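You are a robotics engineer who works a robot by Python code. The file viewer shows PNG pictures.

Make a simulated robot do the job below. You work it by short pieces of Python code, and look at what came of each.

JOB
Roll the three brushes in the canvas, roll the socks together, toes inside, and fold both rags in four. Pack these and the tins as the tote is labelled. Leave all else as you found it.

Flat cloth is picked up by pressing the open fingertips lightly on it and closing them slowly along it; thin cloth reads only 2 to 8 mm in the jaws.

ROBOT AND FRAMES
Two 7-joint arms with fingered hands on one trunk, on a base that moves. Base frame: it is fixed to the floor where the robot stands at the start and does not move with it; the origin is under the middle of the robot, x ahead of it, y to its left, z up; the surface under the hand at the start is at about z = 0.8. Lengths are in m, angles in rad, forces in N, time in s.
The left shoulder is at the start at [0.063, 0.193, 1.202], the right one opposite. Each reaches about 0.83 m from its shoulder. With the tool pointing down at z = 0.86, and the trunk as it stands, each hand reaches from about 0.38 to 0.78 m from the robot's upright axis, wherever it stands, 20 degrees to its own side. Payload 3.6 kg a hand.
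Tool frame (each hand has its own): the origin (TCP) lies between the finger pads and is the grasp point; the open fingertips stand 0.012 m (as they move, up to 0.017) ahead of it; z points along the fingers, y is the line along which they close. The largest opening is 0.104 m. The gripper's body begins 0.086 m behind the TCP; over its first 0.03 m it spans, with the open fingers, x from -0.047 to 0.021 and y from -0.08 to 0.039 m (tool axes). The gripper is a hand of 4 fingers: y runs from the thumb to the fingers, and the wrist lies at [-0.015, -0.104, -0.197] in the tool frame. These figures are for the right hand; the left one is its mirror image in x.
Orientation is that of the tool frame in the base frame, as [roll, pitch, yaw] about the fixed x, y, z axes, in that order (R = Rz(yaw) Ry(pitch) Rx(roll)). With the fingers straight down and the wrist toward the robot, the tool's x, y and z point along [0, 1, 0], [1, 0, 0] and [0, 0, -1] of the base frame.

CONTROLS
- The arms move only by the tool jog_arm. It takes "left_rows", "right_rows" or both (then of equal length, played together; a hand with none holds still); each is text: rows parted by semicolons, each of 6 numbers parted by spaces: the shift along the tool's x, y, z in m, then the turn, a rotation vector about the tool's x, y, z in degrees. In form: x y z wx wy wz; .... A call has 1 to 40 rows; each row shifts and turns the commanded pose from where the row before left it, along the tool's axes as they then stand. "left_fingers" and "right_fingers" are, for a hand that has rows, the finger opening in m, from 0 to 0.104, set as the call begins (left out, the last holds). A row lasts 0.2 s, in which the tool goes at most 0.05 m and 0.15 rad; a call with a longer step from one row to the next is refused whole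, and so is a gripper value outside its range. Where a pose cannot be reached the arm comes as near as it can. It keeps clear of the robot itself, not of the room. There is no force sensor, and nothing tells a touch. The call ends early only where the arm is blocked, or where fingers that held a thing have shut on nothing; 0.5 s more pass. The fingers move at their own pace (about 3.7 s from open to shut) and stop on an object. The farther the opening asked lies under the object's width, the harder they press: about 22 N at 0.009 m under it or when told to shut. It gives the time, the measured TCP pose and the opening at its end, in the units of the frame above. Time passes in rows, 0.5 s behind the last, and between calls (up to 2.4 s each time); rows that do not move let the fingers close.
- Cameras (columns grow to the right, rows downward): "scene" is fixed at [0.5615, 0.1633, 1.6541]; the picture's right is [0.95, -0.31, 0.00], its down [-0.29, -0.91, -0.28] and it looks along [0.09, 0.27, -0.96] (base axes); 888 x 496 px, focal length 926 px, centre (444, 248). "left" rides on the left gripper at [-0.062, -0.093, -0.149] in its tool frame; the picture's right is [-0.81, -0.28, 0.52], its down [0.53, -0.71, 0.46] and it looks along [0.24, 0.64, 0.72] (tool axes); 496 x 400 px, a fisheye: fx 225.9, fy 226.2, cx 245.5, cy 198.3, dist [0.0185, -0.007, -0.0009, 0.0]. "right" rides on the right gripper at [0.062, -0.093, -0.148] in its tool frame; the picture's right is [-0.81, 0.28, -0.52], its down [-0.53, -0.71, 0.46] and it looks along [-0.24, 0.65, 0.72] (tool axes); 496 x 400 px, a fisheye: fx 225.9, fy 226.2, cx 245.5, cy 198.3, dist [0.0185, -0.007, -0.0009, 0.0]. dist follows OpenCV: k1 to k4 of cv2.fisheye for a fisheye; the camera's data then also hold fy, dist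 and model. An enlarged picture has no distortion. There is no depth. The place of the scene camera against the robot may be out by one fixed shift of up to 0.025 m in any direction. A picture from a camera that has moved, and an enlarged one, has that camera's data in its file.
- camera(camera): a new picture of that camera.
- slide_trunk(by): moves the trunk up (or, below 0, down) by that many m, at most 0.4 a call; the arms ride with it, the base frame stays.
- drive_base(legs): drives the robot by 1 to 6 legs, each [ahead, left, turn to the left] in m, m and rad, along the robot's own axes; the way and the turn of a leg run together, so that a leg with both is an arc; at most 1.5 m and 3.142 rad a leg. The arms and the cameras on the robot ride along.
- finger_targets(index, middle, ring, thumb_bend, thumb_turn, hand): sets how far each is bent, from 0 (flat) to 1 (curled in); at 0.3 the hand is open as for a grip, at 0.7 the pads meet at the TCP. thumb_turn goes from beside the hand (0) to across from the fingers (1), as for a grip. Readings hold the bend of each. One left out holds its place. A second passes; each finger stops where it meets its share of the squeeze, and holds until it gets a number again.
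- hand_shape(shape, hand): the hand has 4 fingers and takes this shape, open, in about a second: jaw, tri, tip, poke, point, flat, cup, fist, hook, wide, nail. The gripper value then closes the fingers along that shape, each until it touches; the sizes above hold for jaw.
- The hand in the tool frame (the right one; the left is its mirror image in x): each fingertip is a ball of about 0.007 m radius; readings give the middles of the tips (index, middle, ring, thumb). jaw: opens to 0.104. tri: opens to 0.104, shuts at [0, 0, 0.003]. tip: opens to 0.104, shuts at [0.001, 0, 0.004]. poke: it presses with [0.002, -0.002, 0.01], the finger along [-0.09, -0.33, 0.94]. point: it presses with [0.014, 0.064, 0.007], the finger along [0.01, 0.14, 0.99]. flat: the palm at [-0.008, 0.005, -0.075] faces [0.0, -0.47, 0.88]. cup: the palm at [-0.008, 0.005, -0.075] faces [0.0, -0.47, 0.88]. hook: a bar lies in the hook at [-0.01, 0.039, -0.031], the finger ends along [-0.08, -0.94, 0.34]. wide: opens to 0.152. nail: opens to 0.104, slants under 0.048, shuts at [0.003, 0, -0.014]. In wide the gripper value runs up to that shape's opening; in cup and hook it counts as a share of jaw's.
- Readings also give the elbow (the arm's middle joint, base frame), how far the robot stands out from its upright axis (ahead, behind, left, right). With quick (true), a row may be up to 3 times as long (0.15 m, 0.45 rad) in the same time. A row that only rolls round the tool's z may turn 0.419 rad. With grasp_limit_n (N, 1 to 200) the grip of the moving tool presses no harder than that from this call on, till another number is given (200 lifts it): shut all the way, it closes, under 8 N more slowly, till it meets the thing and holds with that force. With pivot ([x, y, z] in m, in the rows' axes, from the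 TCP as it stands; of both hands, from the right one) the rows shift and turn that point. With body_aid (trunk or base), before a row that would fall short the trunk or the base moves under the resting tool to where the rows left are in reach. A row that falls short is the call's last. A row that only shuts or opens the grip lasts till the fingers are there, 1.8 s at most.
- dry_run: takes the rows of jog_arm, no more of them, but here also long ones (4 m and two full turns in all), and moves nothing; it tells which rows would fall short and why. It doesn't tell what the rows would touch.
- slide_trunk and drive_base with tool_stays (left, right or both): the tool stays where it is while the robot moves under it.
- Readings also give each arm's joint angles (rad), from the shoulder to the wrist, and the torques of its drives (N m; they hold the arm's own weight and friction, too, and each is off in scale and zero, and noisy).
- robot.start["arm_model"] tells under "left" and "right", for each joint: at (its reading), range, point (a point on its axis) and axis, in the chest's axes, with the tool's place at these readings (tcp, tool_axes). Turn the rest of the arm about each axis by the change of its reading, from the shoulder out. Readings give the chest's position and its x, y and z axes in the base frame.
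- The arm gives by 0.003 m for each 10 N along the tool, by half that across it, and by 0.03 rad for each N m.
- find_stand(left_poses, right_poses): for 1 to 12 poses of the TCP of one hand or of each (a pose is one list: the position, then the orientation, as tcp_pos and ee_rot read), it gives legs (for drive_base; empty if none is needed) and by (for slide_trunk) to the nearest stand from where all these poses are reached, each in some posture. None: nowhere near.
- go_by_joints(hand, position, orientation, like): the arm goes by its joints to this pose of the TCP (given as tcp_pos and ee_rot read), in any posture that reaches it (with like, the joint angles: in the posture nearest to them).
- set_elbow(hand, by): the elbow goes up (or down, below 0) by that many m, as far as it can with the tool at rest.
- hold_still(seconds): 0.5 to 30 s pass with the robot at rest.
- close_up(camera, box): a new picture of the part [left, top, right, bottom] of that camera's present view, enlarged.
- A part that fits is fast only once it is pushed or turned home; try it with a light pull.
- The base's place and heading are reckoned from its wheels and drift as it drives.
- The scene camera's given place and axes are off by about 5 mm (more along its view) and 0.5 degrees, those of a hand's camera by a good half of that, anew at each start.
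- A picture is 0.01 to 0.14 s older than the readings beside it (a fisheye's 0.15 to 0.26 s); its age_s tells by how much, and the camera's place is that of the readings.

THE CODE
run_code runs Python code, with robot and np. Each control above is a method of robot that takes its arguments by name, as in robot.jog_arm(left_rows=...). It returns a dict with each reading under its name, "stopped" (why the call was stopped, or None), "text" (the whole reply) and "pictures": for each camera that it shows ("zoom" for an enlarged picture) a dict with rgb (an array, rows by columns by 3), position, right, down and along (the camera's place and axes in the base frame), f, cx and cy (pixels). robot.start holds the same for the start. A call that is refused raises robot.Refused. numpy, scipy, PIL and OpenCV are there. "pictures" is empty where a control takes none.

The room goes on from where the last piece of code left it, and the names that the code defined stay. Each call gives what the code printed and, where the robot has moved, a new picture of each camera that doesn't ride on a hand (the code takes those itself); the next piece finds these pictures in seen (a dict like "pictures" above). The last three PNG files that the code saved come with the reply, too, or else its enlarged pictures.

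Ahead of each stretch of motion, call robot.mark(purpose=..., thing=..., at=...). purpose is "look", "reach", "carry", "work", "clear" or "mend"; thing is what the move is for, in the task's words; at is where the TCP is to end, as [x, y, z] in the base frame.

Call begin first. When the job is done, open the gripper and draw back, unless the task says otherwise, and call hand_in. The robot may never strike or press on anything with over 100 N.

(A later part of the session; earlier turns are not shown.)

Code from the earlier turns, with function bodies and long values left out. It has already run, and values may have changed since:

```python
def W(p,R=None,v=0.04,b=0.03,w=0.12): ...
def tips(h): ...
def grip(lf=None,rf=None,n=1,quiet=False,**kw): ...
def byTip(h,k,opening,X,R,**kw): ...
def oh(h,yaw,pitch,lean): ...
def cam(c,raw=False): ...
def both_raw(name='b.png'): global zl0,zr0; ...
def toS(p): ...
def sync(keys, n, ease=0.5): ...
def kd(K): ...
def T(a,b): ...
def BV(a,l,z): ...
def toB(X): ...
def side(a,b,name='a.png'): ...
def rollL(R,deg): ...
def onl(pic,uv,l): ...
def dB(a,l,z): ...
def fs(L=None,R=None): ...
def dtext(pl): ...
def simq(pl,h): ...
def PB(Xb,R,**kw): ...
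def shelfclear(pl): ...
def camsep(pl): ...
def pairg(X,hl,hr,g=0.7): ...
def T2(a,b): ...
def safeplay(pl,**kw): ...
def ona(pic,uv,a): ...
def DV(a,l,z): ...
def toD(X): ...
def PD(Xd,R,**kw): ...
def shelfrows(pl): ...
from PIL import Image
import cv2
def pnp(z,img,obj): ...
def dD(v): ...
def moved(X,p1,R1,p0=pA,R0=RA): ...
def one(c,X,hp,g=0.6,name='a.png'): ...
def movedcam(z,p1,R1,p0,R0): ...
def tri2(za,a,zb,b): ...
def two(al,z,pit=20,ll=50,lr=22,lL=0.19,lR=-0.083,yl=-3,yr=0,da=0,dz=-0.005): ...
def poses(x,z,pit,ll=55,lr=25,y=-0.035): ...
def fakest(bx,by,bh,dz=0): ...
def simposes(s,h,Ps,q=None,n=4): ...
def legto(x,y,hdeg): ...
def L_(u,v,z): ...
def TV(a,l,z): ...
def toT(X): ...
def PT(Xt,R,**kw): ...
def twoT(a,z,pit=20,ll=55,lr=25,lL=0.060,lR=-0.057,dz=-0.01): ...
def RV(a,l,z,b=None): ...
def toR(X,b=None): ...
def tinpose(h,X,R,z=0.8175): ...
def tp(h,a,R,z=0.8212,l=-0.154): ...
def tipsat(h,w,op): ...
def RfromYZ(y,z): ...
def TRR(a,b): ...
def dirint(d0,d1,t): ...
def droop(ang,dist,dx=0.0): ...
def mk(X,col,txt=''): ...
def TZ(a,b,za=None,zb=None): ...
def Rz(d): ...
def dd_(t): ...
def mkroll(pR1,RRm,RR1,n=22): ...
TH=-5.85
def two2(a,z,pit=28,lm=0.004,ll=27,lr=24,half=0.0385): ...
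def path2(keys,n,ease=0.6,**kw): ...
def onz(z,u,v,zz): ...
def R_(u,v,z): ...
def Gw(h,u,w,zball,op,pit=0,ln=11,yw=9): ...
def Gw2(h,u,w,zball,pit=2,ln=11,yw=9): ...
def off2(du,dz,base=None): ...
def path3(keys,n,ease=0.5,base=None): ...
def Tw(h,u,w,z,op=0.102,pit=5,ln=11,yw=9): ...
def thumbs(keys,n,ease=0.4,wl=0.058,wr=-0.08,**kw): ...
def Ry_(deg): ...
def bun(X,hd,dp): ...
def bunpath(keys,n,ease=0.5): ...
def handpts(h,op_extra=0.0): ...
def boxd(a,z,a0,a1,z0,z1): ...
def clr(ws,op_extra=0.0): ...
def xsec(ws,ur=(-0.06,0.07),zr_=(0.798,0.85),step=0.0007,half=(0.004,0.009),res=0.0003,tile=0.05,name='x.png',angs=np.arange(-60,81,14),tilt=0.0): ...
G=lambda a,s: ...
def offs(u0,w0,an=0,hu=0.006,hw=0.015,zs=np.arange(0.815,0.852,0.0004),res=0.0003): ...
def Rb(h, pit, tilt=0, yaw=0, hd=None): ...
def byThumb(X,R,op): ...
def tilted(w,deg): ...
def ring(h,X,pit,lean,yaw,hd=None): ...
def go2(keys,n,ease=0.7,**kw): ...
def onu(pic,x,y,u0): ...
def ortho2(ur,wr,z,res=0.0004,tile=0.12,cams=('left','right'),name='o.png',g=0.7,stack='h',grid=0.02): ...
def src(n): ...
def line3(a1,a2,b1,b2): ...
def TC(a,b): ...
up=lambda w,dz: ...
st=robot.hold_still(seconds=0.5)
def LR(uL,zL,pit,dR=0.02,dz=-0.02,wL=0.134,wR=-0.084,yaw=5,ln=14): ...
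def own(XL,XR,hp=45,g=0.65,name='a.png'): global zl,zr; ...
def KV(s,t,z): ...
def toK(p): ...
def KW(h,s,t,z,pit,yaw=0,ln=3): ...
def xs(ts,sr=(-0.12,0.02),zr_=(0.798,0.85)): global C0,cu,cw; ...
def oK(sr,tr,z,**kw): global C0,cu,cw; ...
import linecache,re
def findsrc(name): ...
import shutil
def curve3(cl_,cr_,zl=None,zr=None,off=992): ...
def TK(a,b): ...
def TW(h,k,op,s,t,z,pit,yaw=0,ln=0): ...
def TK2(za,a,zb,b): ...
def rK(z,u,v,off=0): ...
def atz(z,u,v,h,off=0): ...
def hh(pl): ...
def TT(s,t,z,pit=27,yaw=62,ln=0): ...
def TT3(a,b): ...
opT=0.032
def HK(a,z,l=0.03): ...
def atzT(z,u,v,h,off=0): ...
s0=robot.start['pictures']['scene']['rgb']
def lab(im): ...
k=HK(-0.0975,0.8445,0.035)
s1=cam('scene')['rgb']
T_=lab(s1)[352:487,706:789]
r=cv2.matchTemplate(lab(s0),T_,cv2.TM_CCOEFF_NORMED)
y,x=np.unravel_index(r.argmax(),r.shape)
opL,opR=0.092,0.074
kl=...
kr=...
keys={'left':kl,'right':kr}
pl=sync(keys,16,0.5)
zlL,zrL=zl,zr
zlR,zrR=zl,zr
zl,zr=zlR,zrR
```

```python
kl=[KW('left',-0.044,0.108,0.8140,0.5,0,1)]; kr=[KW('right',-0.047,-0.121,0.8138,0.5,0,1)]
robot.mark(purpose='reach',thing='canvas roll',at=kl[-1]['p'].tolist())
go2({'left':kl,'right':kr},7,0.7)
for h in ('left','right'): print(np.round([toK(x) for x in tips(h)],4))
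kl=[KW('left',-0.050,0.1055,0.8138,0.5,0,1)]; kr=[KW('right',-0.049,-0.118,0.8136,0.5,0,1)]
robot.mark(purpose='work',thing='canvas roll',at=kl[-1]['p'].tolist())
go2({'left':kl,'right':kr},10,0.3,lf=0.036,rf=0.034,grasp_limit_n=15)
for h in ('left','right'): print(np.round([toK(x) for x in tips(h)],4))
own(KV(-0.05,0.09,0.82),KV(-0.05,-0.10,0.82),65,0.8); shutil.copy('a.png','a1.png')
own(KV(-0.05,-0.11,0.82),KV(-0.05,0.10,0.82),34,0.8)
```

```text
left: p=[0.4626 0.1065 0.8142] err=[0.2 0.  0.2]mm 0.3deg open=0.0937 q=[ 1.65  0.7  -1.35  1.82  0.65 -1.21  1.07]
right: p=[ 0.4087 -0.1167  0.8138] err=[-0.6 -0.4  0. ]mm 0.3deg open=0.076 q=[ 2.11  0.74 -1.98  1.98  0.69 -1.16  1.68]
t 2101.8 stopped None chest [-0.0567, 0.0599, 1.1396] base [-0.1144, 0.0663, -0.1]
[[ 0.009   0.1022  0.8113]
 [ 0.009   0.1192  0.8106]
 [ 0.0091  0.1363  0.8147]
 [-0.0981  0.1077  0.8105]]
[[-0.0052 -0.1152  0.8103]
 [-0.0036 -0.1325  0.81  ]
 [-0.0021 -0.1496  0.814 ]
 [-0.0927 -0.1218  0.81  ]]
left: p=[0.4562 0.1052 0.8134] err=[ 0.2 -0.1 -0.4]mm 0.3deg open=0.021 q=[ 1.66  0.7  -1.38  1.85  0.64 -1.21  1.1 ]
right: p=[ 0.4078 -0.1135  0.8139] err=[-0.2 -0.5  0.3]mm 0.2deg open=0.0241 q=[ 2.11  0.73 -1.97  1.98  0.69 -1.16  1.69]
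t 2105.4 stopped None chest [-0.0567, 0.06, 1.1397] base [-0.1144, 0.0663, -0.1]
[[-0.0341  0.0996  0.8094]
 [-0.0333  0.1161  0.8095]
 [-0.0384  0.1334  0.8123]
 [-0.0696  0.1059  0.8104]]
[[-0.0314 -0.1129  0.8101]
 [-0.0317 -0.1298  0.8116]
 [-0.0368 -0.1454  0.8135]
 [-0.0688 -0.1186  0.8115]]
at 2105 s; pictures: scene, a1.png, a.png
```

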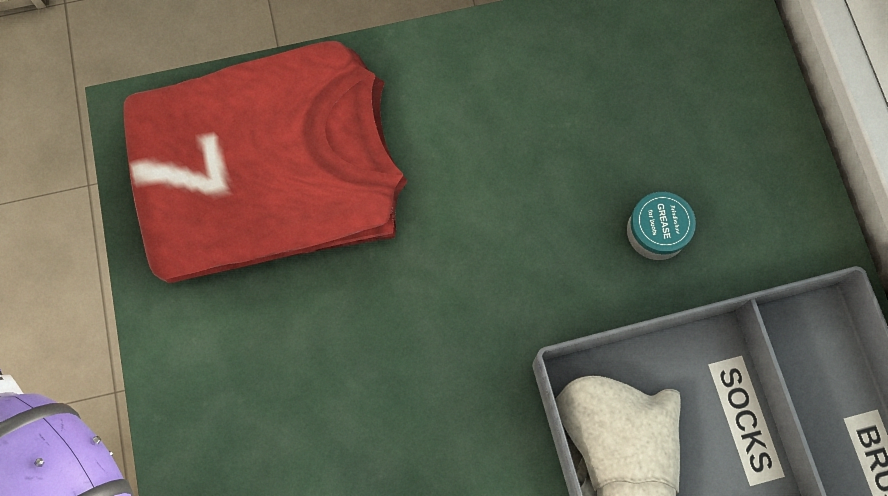

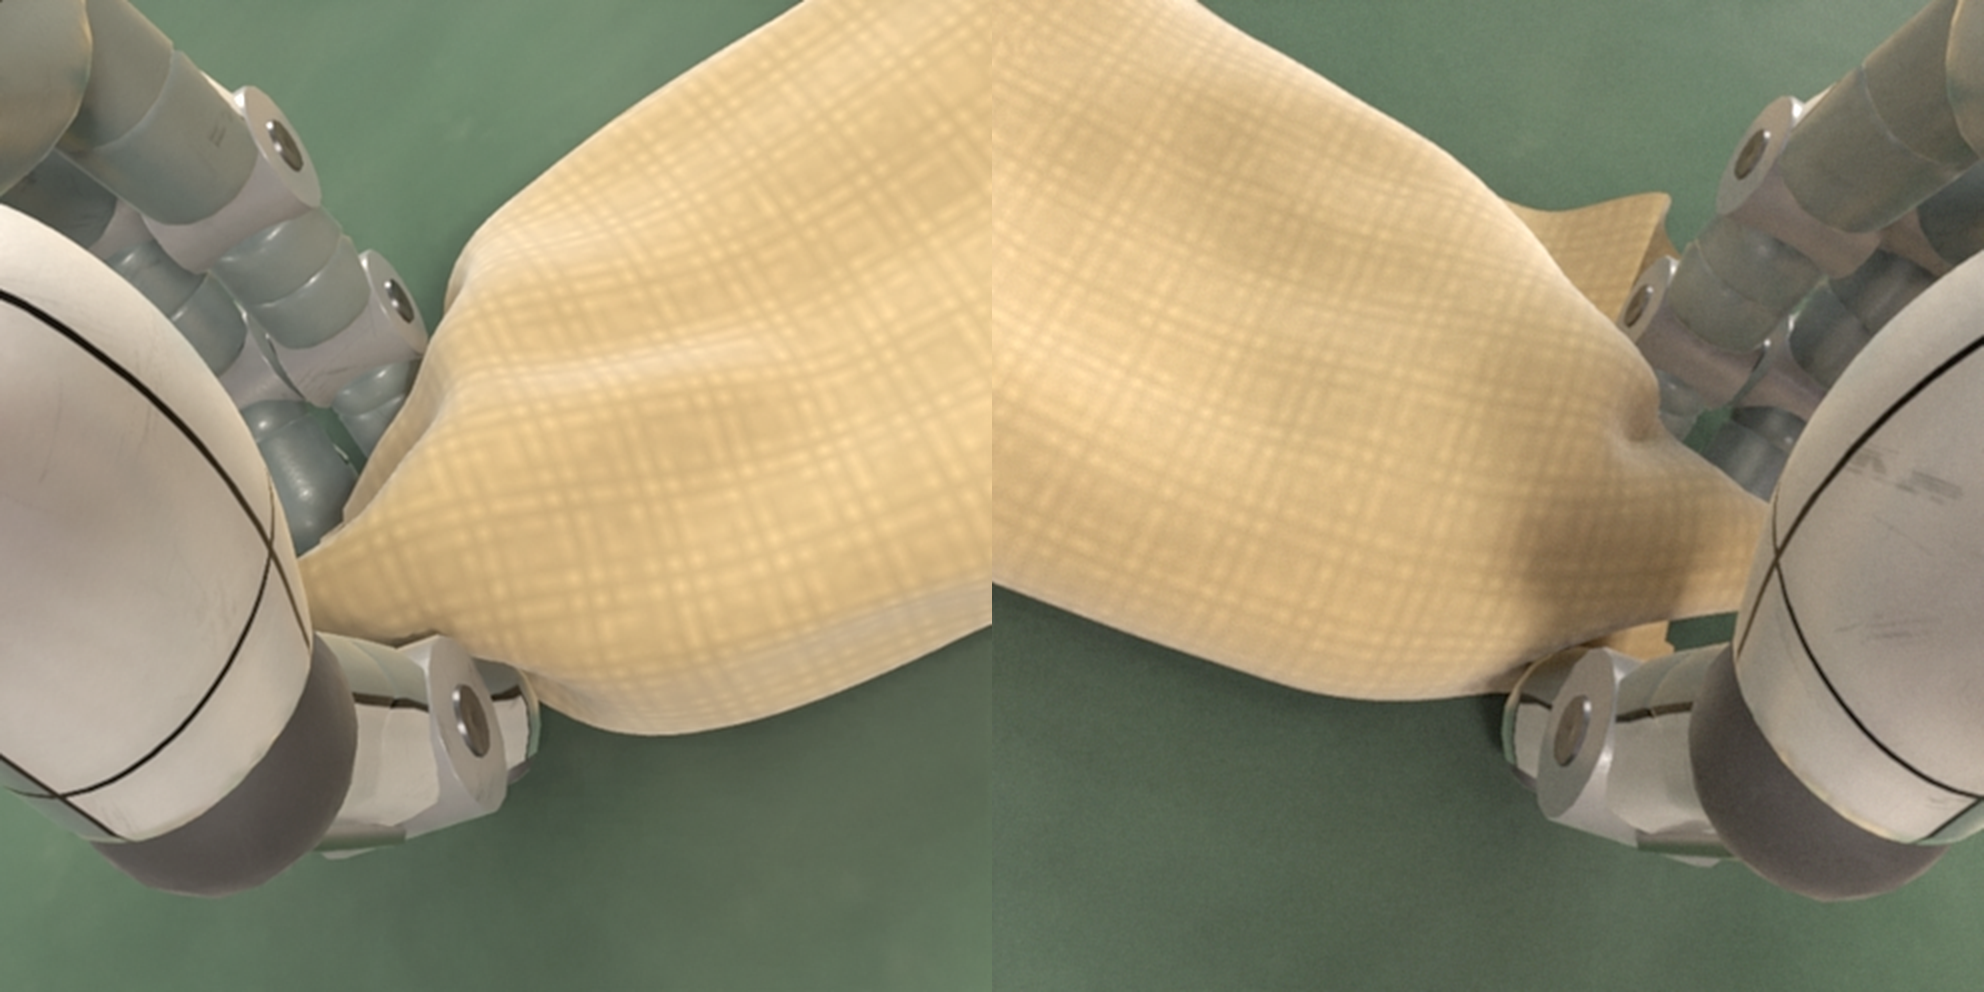

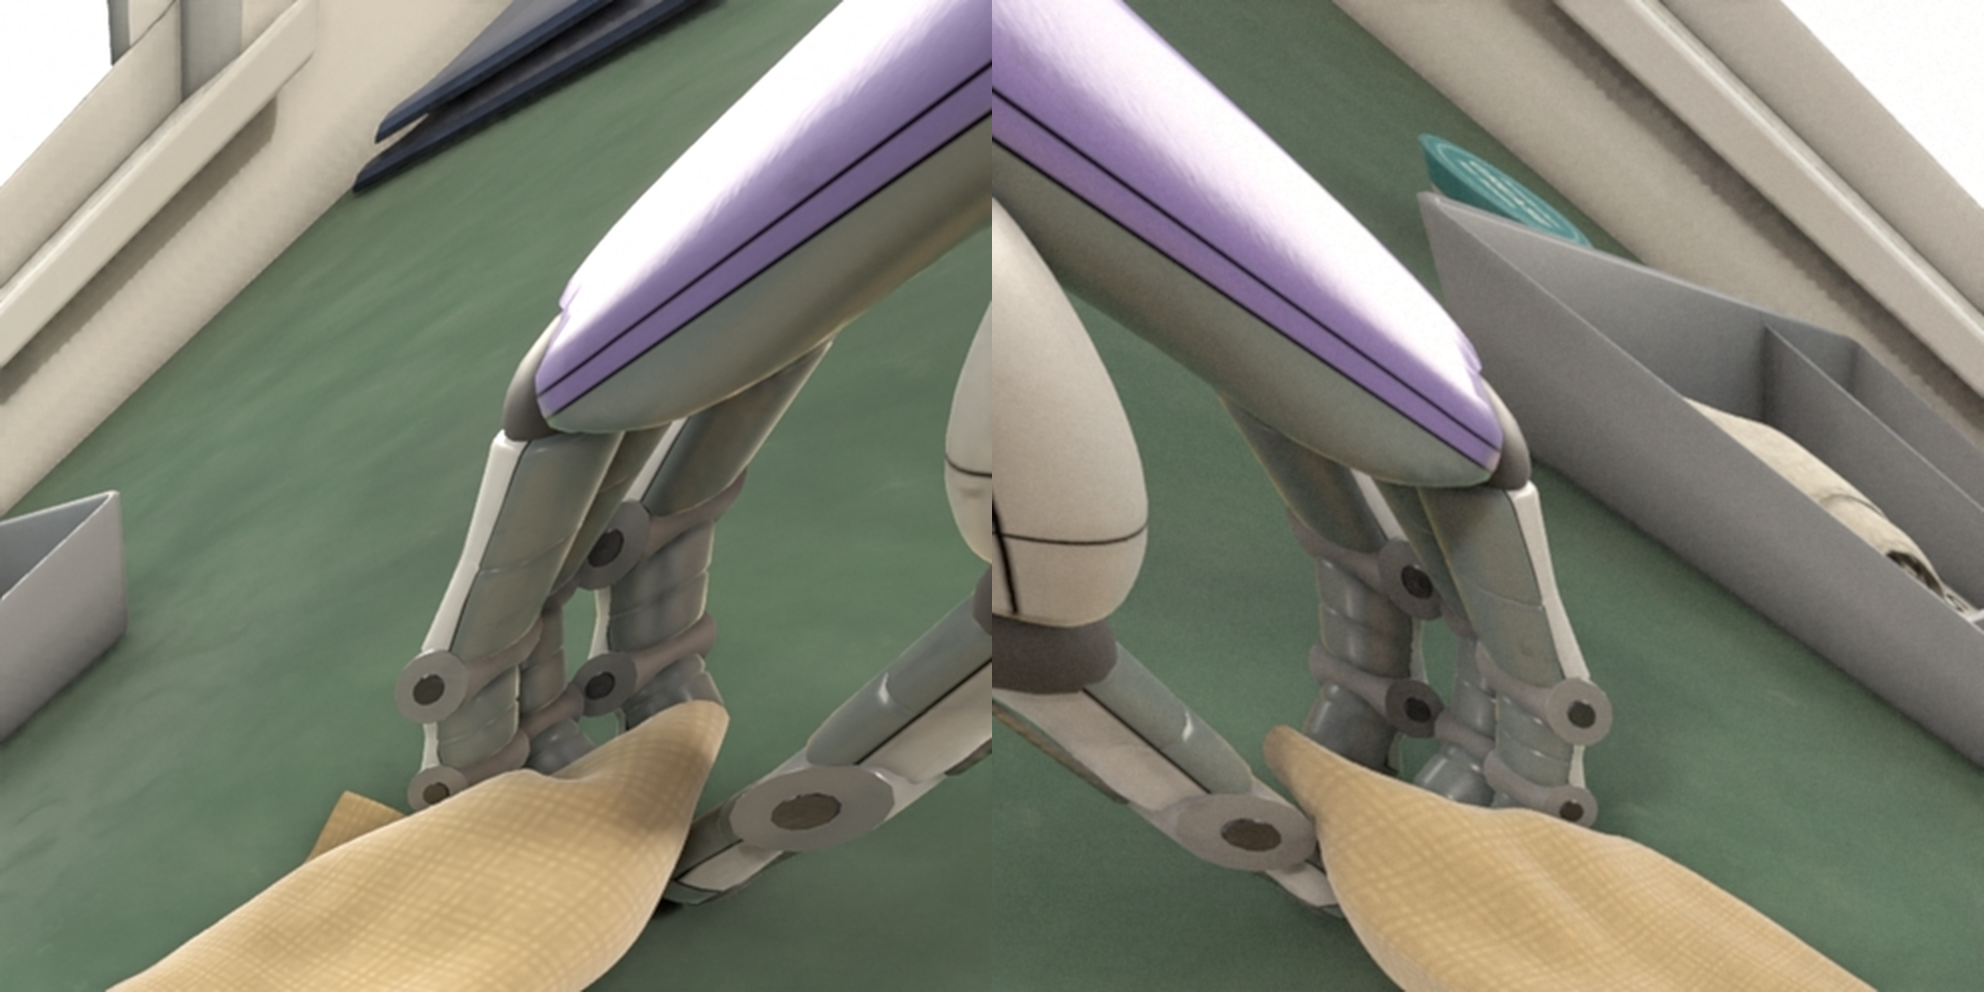

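```python
print(st['text'][:1800])
both_raw()
```

```text
clock: 2105.4
left_tcp_pos: [0.4562, 0.1052, 0.8134]
left_ee_rot: [3.129, 0.014, 1.349]
left_opening: 0.021
left_shape: jaw
left_bend: [0.63, 0.63, 0.67, 0.6, 1.0]
left_fingertips: [[-0.0057, 0.0156, 0.0043], [0.0108, 0.0164, 0.004], [0.028, 0.0114, 0.0009], [0.0005, -0.0198, 0.0027]]
left_joint angles: [1.656, 0.702, -1.377, 1.847, 0.644, -1.211, 1.103]
left_joint torques: [14.33, 0.76, 6.26, 2.69, -0.38, 0.28, 0.15]
left_elbow: [0.229, 0.406, 1.022]
right_tcp_pos: [0.4078, -0.1135, 0.8139]
right_ee_rot: [3.131, -0.019, 1.353]
right_opening: 0.0241
right_shape: jaw
right_bend: [0.63, 0.63, 0.67, 0.59, 1.0]
right_fingertips: [[0.0056, 0.0177, 0.0041], [-0.0113, 0.0174, 0.0023], [-0.0269, 0.0122, 0.0], [0.0, -0.0197, 0.0022]]
right_joint angles: [2.11, 0.73, -1.974, 1.981, 0.691, -1.164, 1.688]
right_joint torques: [15.13, -0.55, 6.56, -0.54, -0.41, 0.42, 0.18]
right_elbow: [0.172, -0.345, 1.118]
left joints allow a turn about the tool's z of: [2.443, -2.618]
right joints allow a turn about the tool's z of: [1.92, -0.873]
trunk travel left (down, up): [-0.362, 0.174]
robot x, y, heading: [-0.1144, 0.0663, -0.1]
stands out: [0.62, 0.27, 0.44, 0.45]
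chest position: [-0.0567, 0.06, 1.1397]
chest axes: [[0.8541, -0.0839, -0.5133], [0.0977, 0.9952, 0.0], [0.5108, -0.0501, 0.8582]]
at 2105 s; pictures: b.png
```

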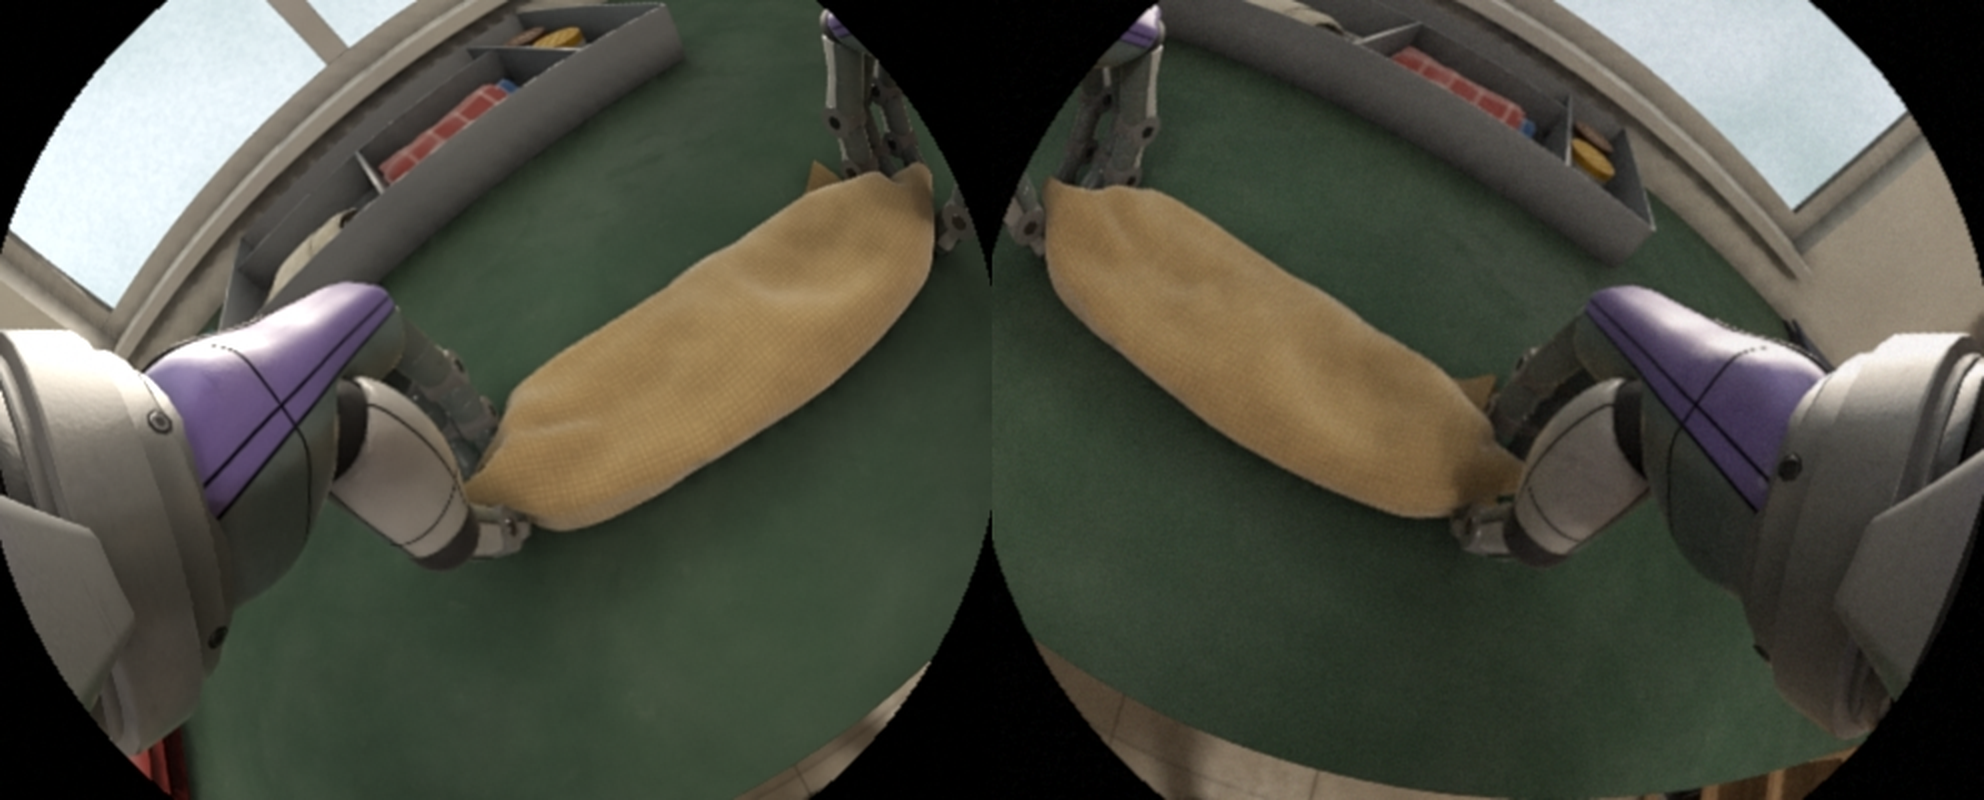

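```python
try: grip(lf=0.0,rf=0.0,n=2,grasp_limit_n=15)
except RuntimeError: pass
print(st['left_fingertips'],st['right_fingertips'])
kl=[KW('left',-0.051,0.1045,0.822,1,0,1),KW('left',-0.051,0.1015,0.842,2,0,1)]; kr=[KW('right',-0.049,-0.117,0.822,1,0,1),KW('right',-0.049,-0.114,0.842,2,0,1)]
robot.mark(purpose='carry',thing='canvas roll',at=kl[-1]['p'].tolist())
go2({'left':kl,'right':kr},10,0.5)
both_raw()
own(KV(-0.05,0.09,0.835),KV(-0.05,-0.10,0.835),65,0.8)
```

```text
left: p=[0.4561 0.1048 0.8141] err=[ 0.1 -0.5  0.3]mm 0.3deg open=0.0095 q=[ 1.66  0.7  -1.38  1.85  0.64 -1.21  1.1 ]
right: p=[ 0.4077 -0.1134  0.8141] err=[-0.3 -0.4  0.5]mm 0.3deg open=0.0113 q=[ 2.11  0.73 -1.97  1.98  0.69 -1.16  1.69]
t 2106.7 stopped None chest [-0.0568, 0.0599, 1.1397] base [-0.1144, 0.0663, -0.1]
[[-0.0065, 0.0097, 0.0027], [0.011, 0.0081, 0.0018], [0.028, 0.0061, 0.0004], [-0.001, -0.0065, -0.0007]] [[0.0053, 0.0088, 0.0033], [-0.0112, 0.0076, 0.0007], [-0.027, 0.0079, -0.0003], [0.0008, -0.005, -0.0005]]
left: p=[0.4541 0.1011 0.8416] err=[-0.1 -0.6 -0.4]mm 0.3deg open=0.0 q=[ 1.69  0.71 -1.35  1.9   0.67 -1.27  1.11]
right: p=[ 0.4081 -0.1102  0.8422] err=[-0.8 -1.1  0.2]mm 0.2deg open=0.0006 q=[ 2.17  0.74 -1.97  2.03  0.73 -1.21  1.69]
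t 2109.2 stopped None chest [-0.0566, 0.06, 1.1391] base [-0.1144, 0.0663, -0.1]
at 2110 s; pictures: scene, b.png, a.png
```

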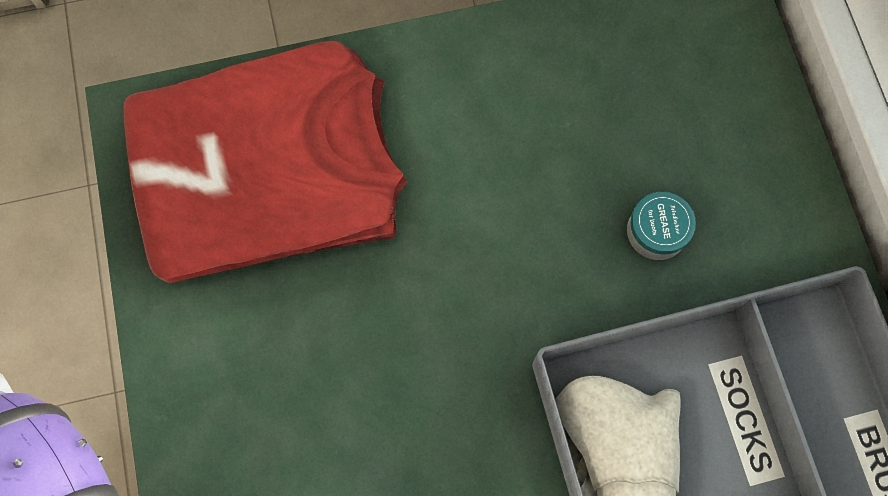

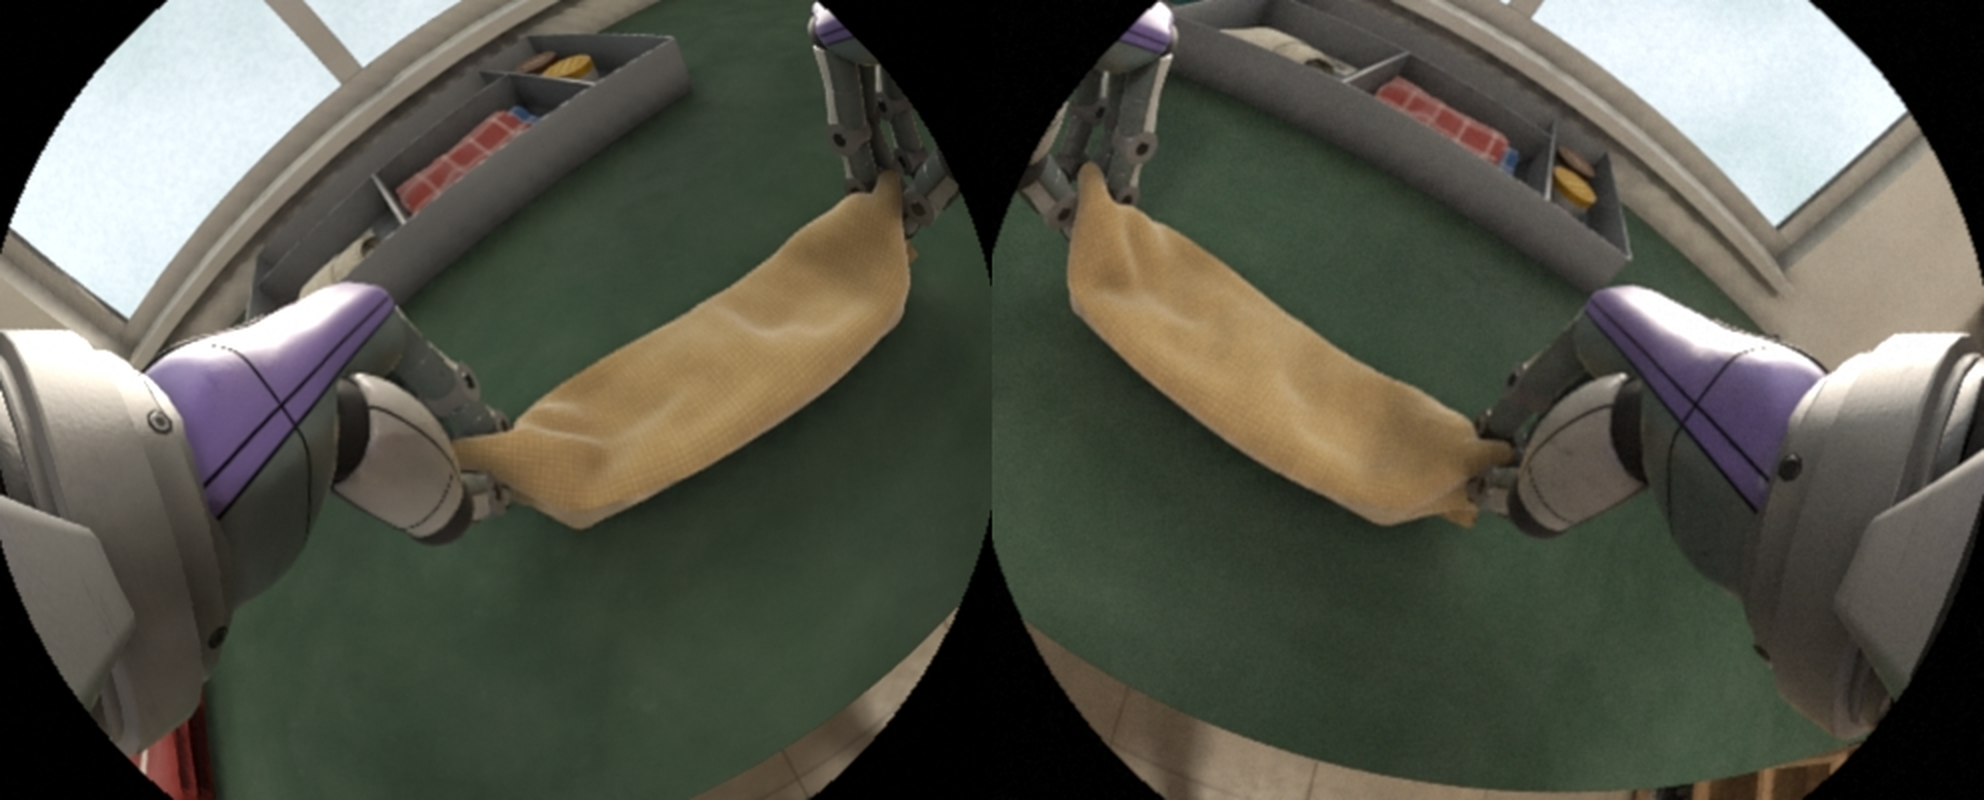

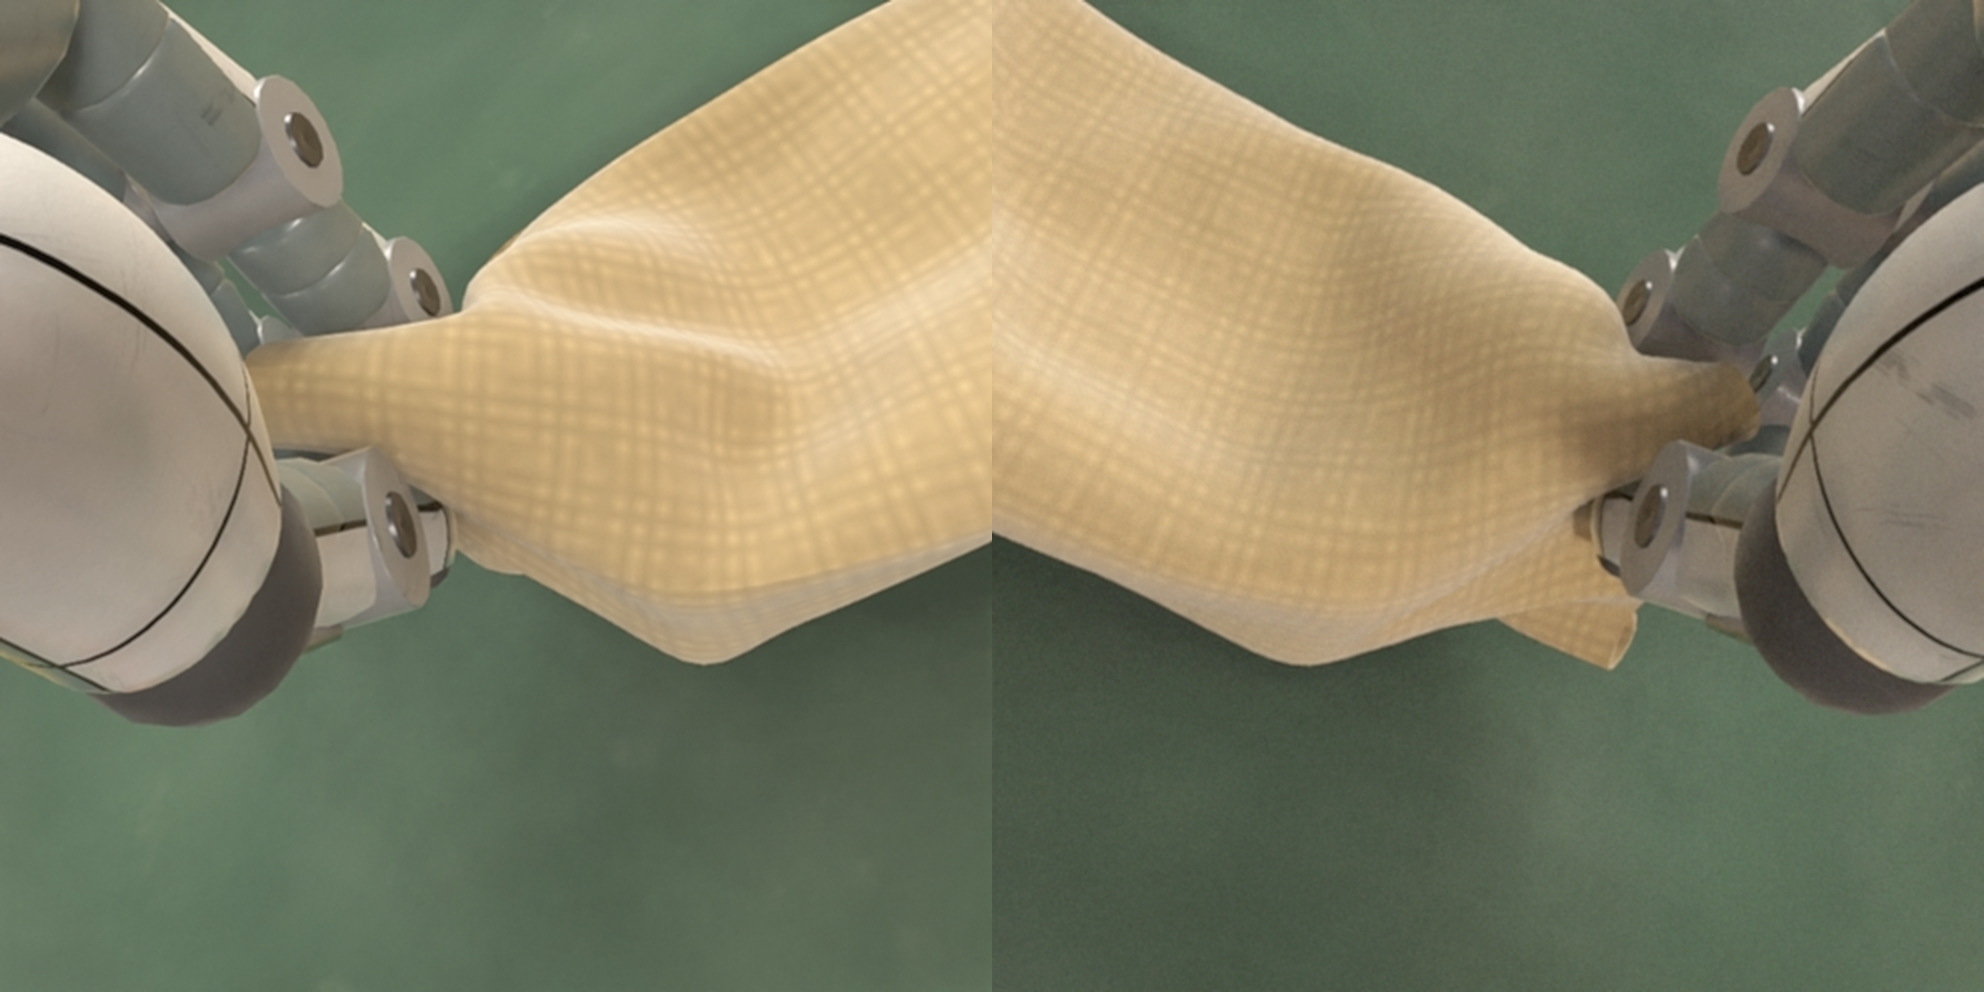

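```python
xs([0.05,0.0,-0.03,-0.06],sr=(-0.10,0.01),zr_=(0.798,0.86)); shutil.copy('x.png','x0.png')
kl=[KW('left',-0.051,0.1005,0.866,3,0,1)]; kr=[KW('right',-0.049,-0.113,0.866,3,0,1)]
robot.mark(purpose='carry',thing='canvas roll',at=kl[-1]['p'].tolist())
go2({'left':kl,'right':kr},8,0.6)
both_raw()
xs([0.05,0.0,-0.03,-0.06],sr=(-0.10,0.01),zr_=(0.798,0.88))
```

```text
left: p=[0.4543 0.1001 0.8664] err=[ 0.4 -0.6  0.4]mm 0.1deg open=0.0 q=[ 1.72  0.72 -1.32  1.94  0.68 -1.31  1.11]
right: p=[ 0.4082 -0.1094  0.8666] err=[-0.9 -1.3  0.6]mm 0.3deg open=0.0006 q=[ 2.21  0.75 -1.94  2.06  0.76 -1.24  1.67]
t 2111.7 stopped None chest [-0.0565, 0.0599, 1.1391] base [-0.1144, 0.0663, -0.1]
at 2113 s; pictures: scene, x0.png, b.png, x.png
```

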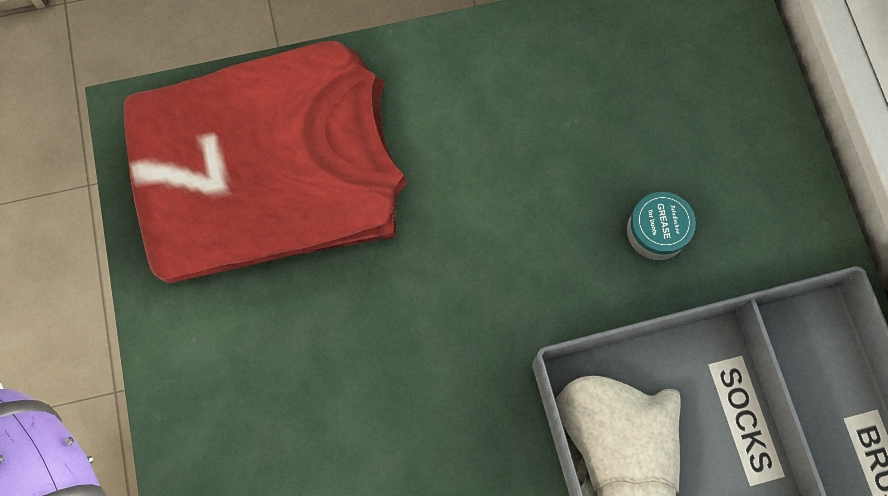

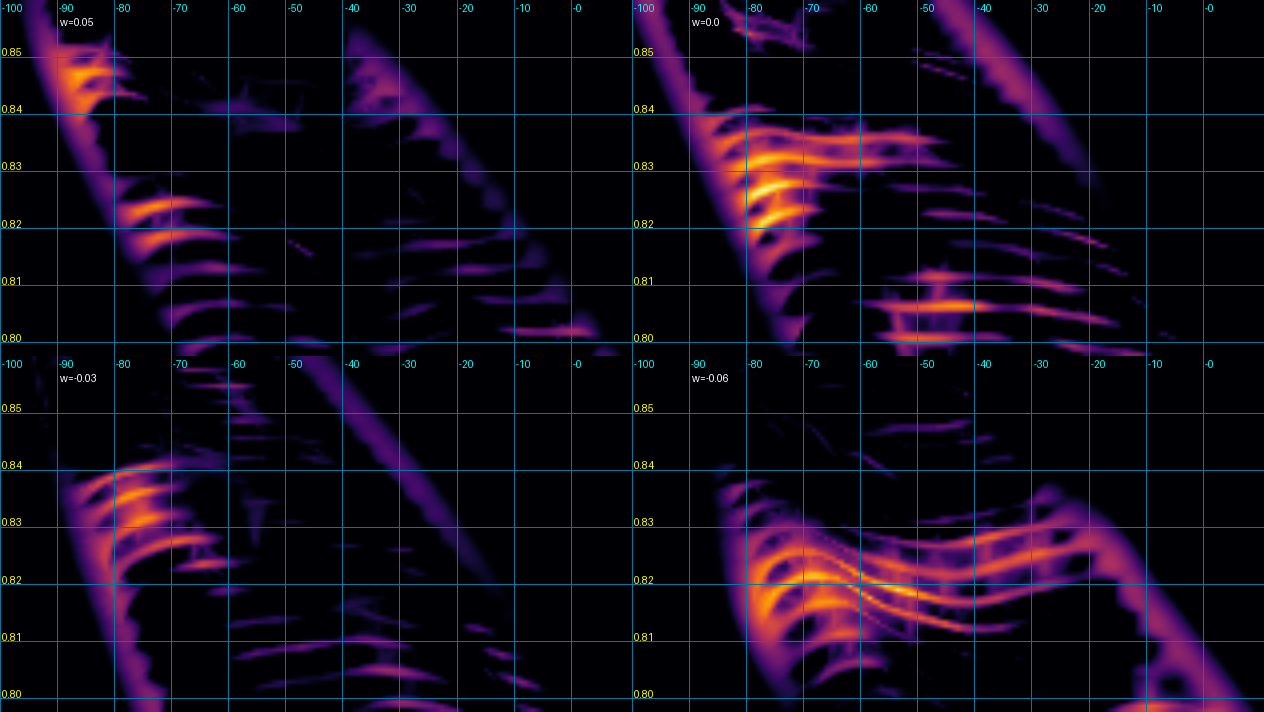

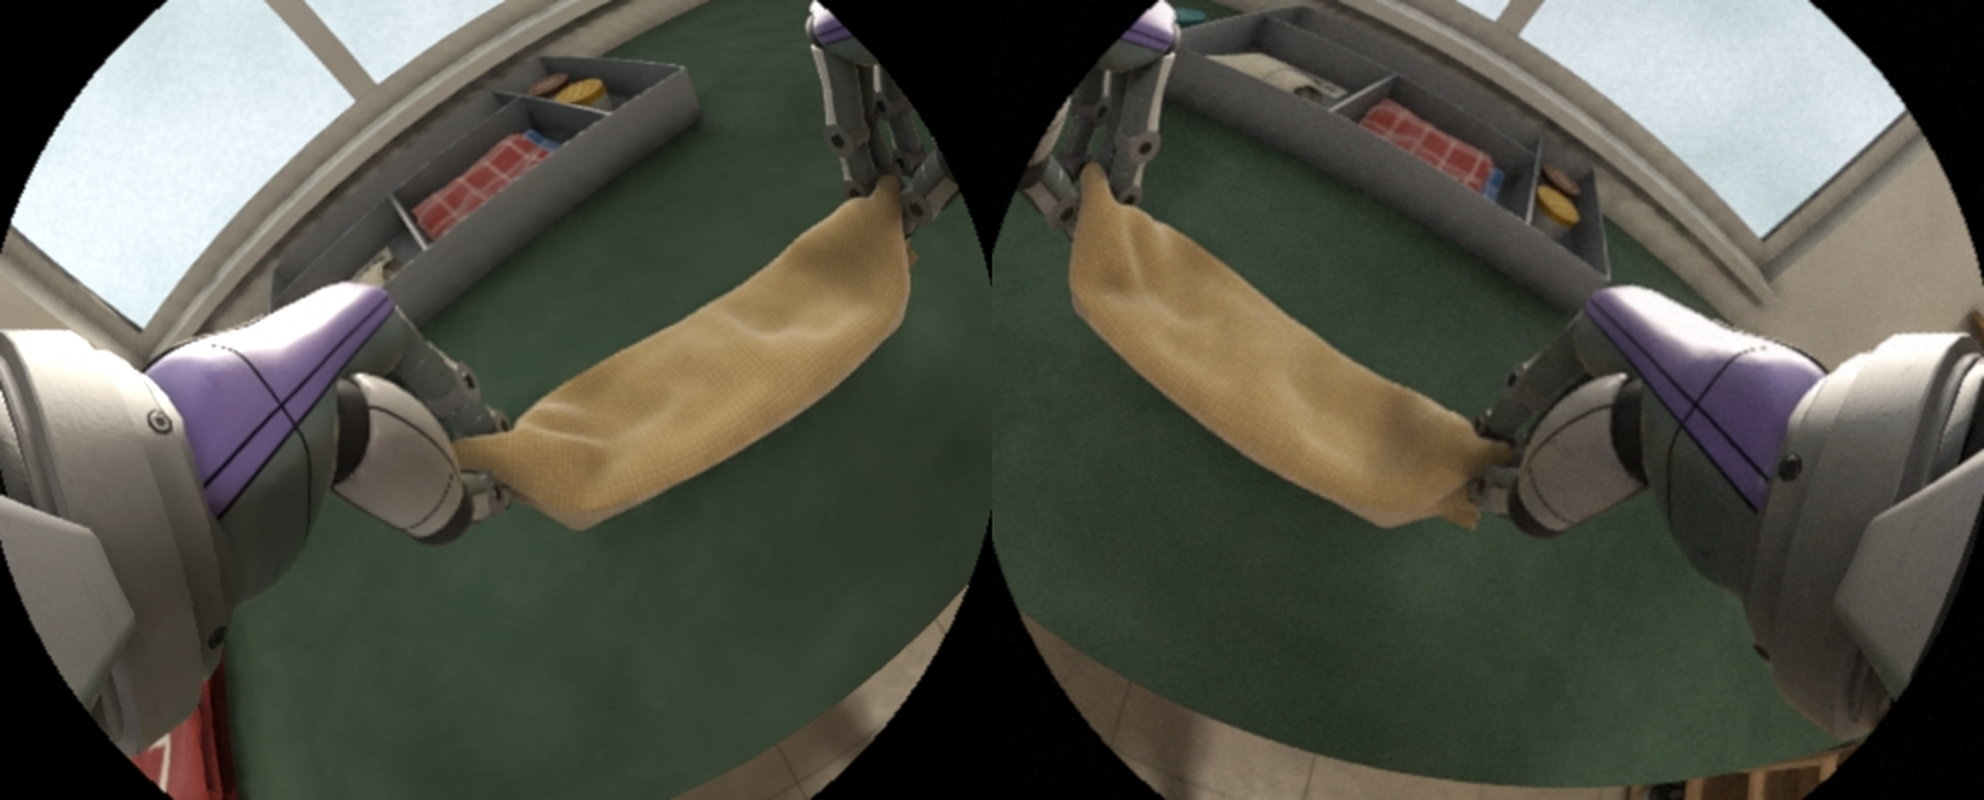

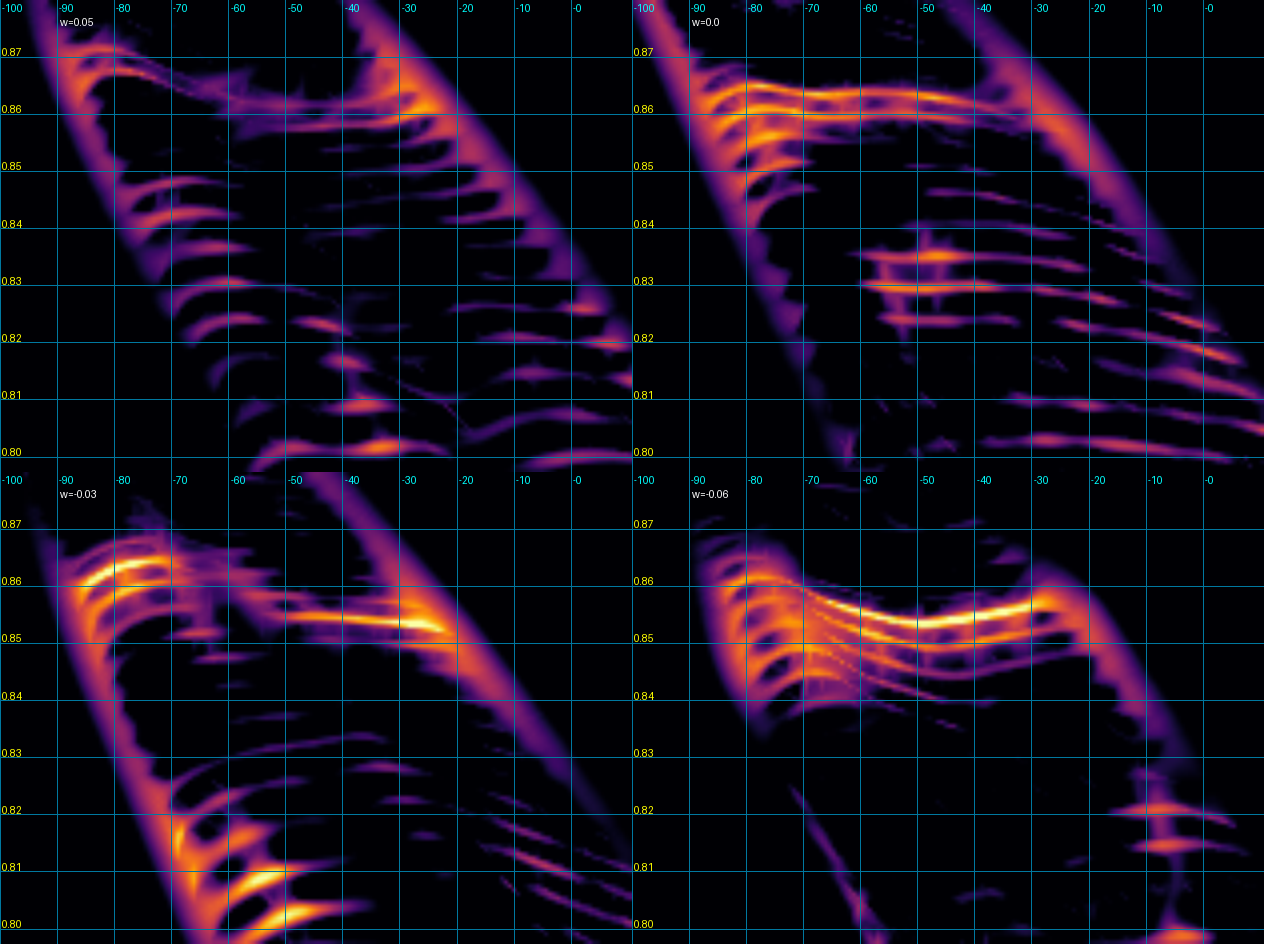

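```python
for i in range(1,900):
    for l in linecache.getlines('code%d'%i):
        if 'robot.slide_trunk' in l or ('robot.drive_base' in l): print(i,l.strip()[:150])
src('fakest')
def PR(a,l,z,pit,d=0.2135,dy=0,yin=0,ln=1):
    c,s=np.cos(np.radians(dy)),np.sin(np.radians(dy))
    return {'left':W(TV(a-s*d/2,l+c*d/2,z),oh('left',TH+dy-yin,pit,ln)),'right':W(TV(a+s*d/2,l-c*d/2,z),oh('right',TH+dy+yin,pit,ln))}
print(TV(-0.657,0.09,0))
```

```text
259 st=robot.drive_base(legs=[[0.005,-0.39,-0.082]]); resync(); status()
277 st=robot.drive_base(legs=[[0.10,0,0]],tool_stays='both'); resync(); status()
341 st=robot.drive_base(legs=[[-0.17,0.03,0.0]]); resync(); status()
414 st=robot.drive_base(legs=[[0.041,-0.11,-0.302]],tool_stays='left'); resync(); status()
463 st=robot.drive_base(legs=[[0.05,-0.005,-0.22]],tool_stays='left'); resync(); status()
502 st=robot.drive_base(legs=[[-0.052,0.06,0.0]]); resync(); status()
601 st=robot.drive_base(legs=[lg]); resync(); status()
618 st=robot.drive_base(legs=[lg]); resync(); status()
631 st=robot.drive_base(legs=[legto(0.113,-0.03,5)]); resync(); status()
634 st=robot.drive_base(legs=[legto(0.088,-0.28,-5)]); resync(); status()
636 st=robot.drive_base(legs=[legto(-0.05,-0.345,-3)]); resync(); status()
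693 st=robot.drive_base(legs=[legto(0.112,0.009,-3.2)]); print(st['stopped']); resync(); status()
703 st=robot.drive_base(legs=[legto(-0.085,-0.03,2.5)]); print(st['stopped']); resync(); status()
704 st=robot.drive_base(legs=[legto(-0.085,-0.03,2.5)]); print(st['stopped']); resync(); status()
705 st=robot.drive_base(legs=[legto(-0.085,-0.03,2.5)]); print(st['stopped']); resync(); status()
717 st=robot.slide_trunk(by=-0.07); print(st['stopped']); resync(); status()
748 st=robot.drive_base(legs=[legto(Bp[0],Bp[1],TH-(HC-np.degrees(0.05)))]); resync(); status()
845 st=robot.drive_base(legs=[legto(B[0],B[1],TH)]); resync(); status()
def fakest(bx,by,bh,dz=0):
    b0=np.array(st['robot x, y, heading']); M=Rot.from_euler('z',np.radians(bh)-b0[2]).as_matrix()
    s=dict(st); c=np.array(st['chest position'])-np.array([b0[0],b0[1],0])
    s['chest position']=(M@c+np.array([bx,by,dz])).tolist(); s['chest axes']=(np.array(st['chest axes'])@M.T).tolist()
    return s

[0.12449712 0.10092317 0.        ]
at 2113 s; pictures: none, as the robot has not moved
```

```python
for ab in (-0.657,-0.675,-0.69):
    B=TV(ab,0.09,0); s_=fakest(B[0],B[1],TH)
    for pit in (15,20,25,30):
        o_=[]
        for h in ('left','right'):
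            ws=[PR(-0.1,0.09,0.915,10)[h],PR(0.05,0.09,0.915,pit)[h],PR(0.13,0.09,0.91,pit)[h],PR(0.145,0.09,0.84,pit)[h]]
            r=simposes(s_,h,[(w['p'],w['R']) for w in ws],n=6); o_.append((np.round(r[2:,3],2).tolist(),np.round(r[2:,7],1).tolist()))
        print(ab,pit,o_)
for pit in (15,20,25,30):
    for z in (0.835,0.845):
        print(pit,z,clr(PR(0.143,0.09,z,pit),0.03))
```

```text
-0.657 15 [([0.89, 0.57], [0.0, 0.0]), ([0.9, 0.58], [0.0, 0.0])]
-0.657 20 [([1.0, 0.72], [0.0, 0.0]), ([1.0, 0.72], [0.0, 0.0])]
-0.657 25 [([1.08, 0.81], [0.0, 0.0]), ([1.08, 0.82], [0.0, 0.0])]
-0.657 30 [([1.14, 0.87], [0.0, 0.0]), ([1.14, 0.88], [0.0, 0.0])]
-0.675 15 [([0.69, 0.19], [0.0, 5.1]), ([0.7, 0.19], [0.0, 4.7])]
-0.675 20 [([0.83, 0.4], [0.0, 0.0]), ([0.84, 0.42], [0.0, 0.0])]
-0.675 25 [([0.93, 0.58], [0.0, 0.0]), ([0.94, 0.59], [0.0, 0.0])]
-0.675 30 [([1.0, 0.68], [0.0, 0.0]), ([1.01, 0.68], [0.0, 0.0])]
-0.69 15 [([0.41, 0.19], [0.1, 15.9]), ([0.43, 0.19], [0.1, 15.5])]
-0.69 20 [([0.65, 0.19], [0.0, 9.0]), ([0.66, 0.19], [0.0, 8.6])]
-0.69 25 [([0.78, 0.2], [0.0, 2.6]), ([0.79, 0.2], [0.0, 2.2])]
-0.69 30 [([0.87, 0.4], [0.0, 0.0]), ([0.87, 0.42], [0.0, 0.0])]
15 0.835 {'div': (np.float64(0.0053), 'ltIP'), 'far': (np.float64(0.0128), 'lDIP'), 'sill': (np.float64(0.0448), 'lDIP')}
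15 0.845 {'div': (np.float64(0.0068), 'ltIP'), 'far': (np.float64(0.016), 'lDIP'), 'sill': (np.float64(0.0429), 'lDIP')}
20 0.835 {'div': (np.float64(0.0046), 'ltIP'), 'far': (np.float64(0.0148), 'lDIP'), 'sill': (np.float64(0.0459), 'lDIP')}
20 0.845 {'div': (np.float64(0.0052), 'ltIP'), 'far': (np.float64(0.0163), 'ltip'), 'sill': (np.float64(0.0445), 'lDIP')}
25 0.835 {'div': (np.float64(0.002), 'ltmid'), 'far': (np.float64(0.0168), 'ltip'), 'sill': (np.float64(0.0473), 'lDIP')}
25 0.845 {'div': (np.float64(0.0042), 'ltIP'), 'far': (np.float64(0.0168), 'ltip'), 'sill': (np.float64(0.0463), 'lDIP')}
30 0.835 {'div': (np.float64(-0.0015), 'ltmid'), 'far': (np.float64(0.0174), 'ltip'), 'sill': (np.float64(0.049), 'lDIP')}
30 0.845 {'div': (np.float64(0.0038), 'ltIP'), 'far': (np.float64(0.0175), 'ltip'), 'sill': (np.float64(0.0483), 'lDIP')}
at 2113 s; pictures: none, as the robot has not moved
```

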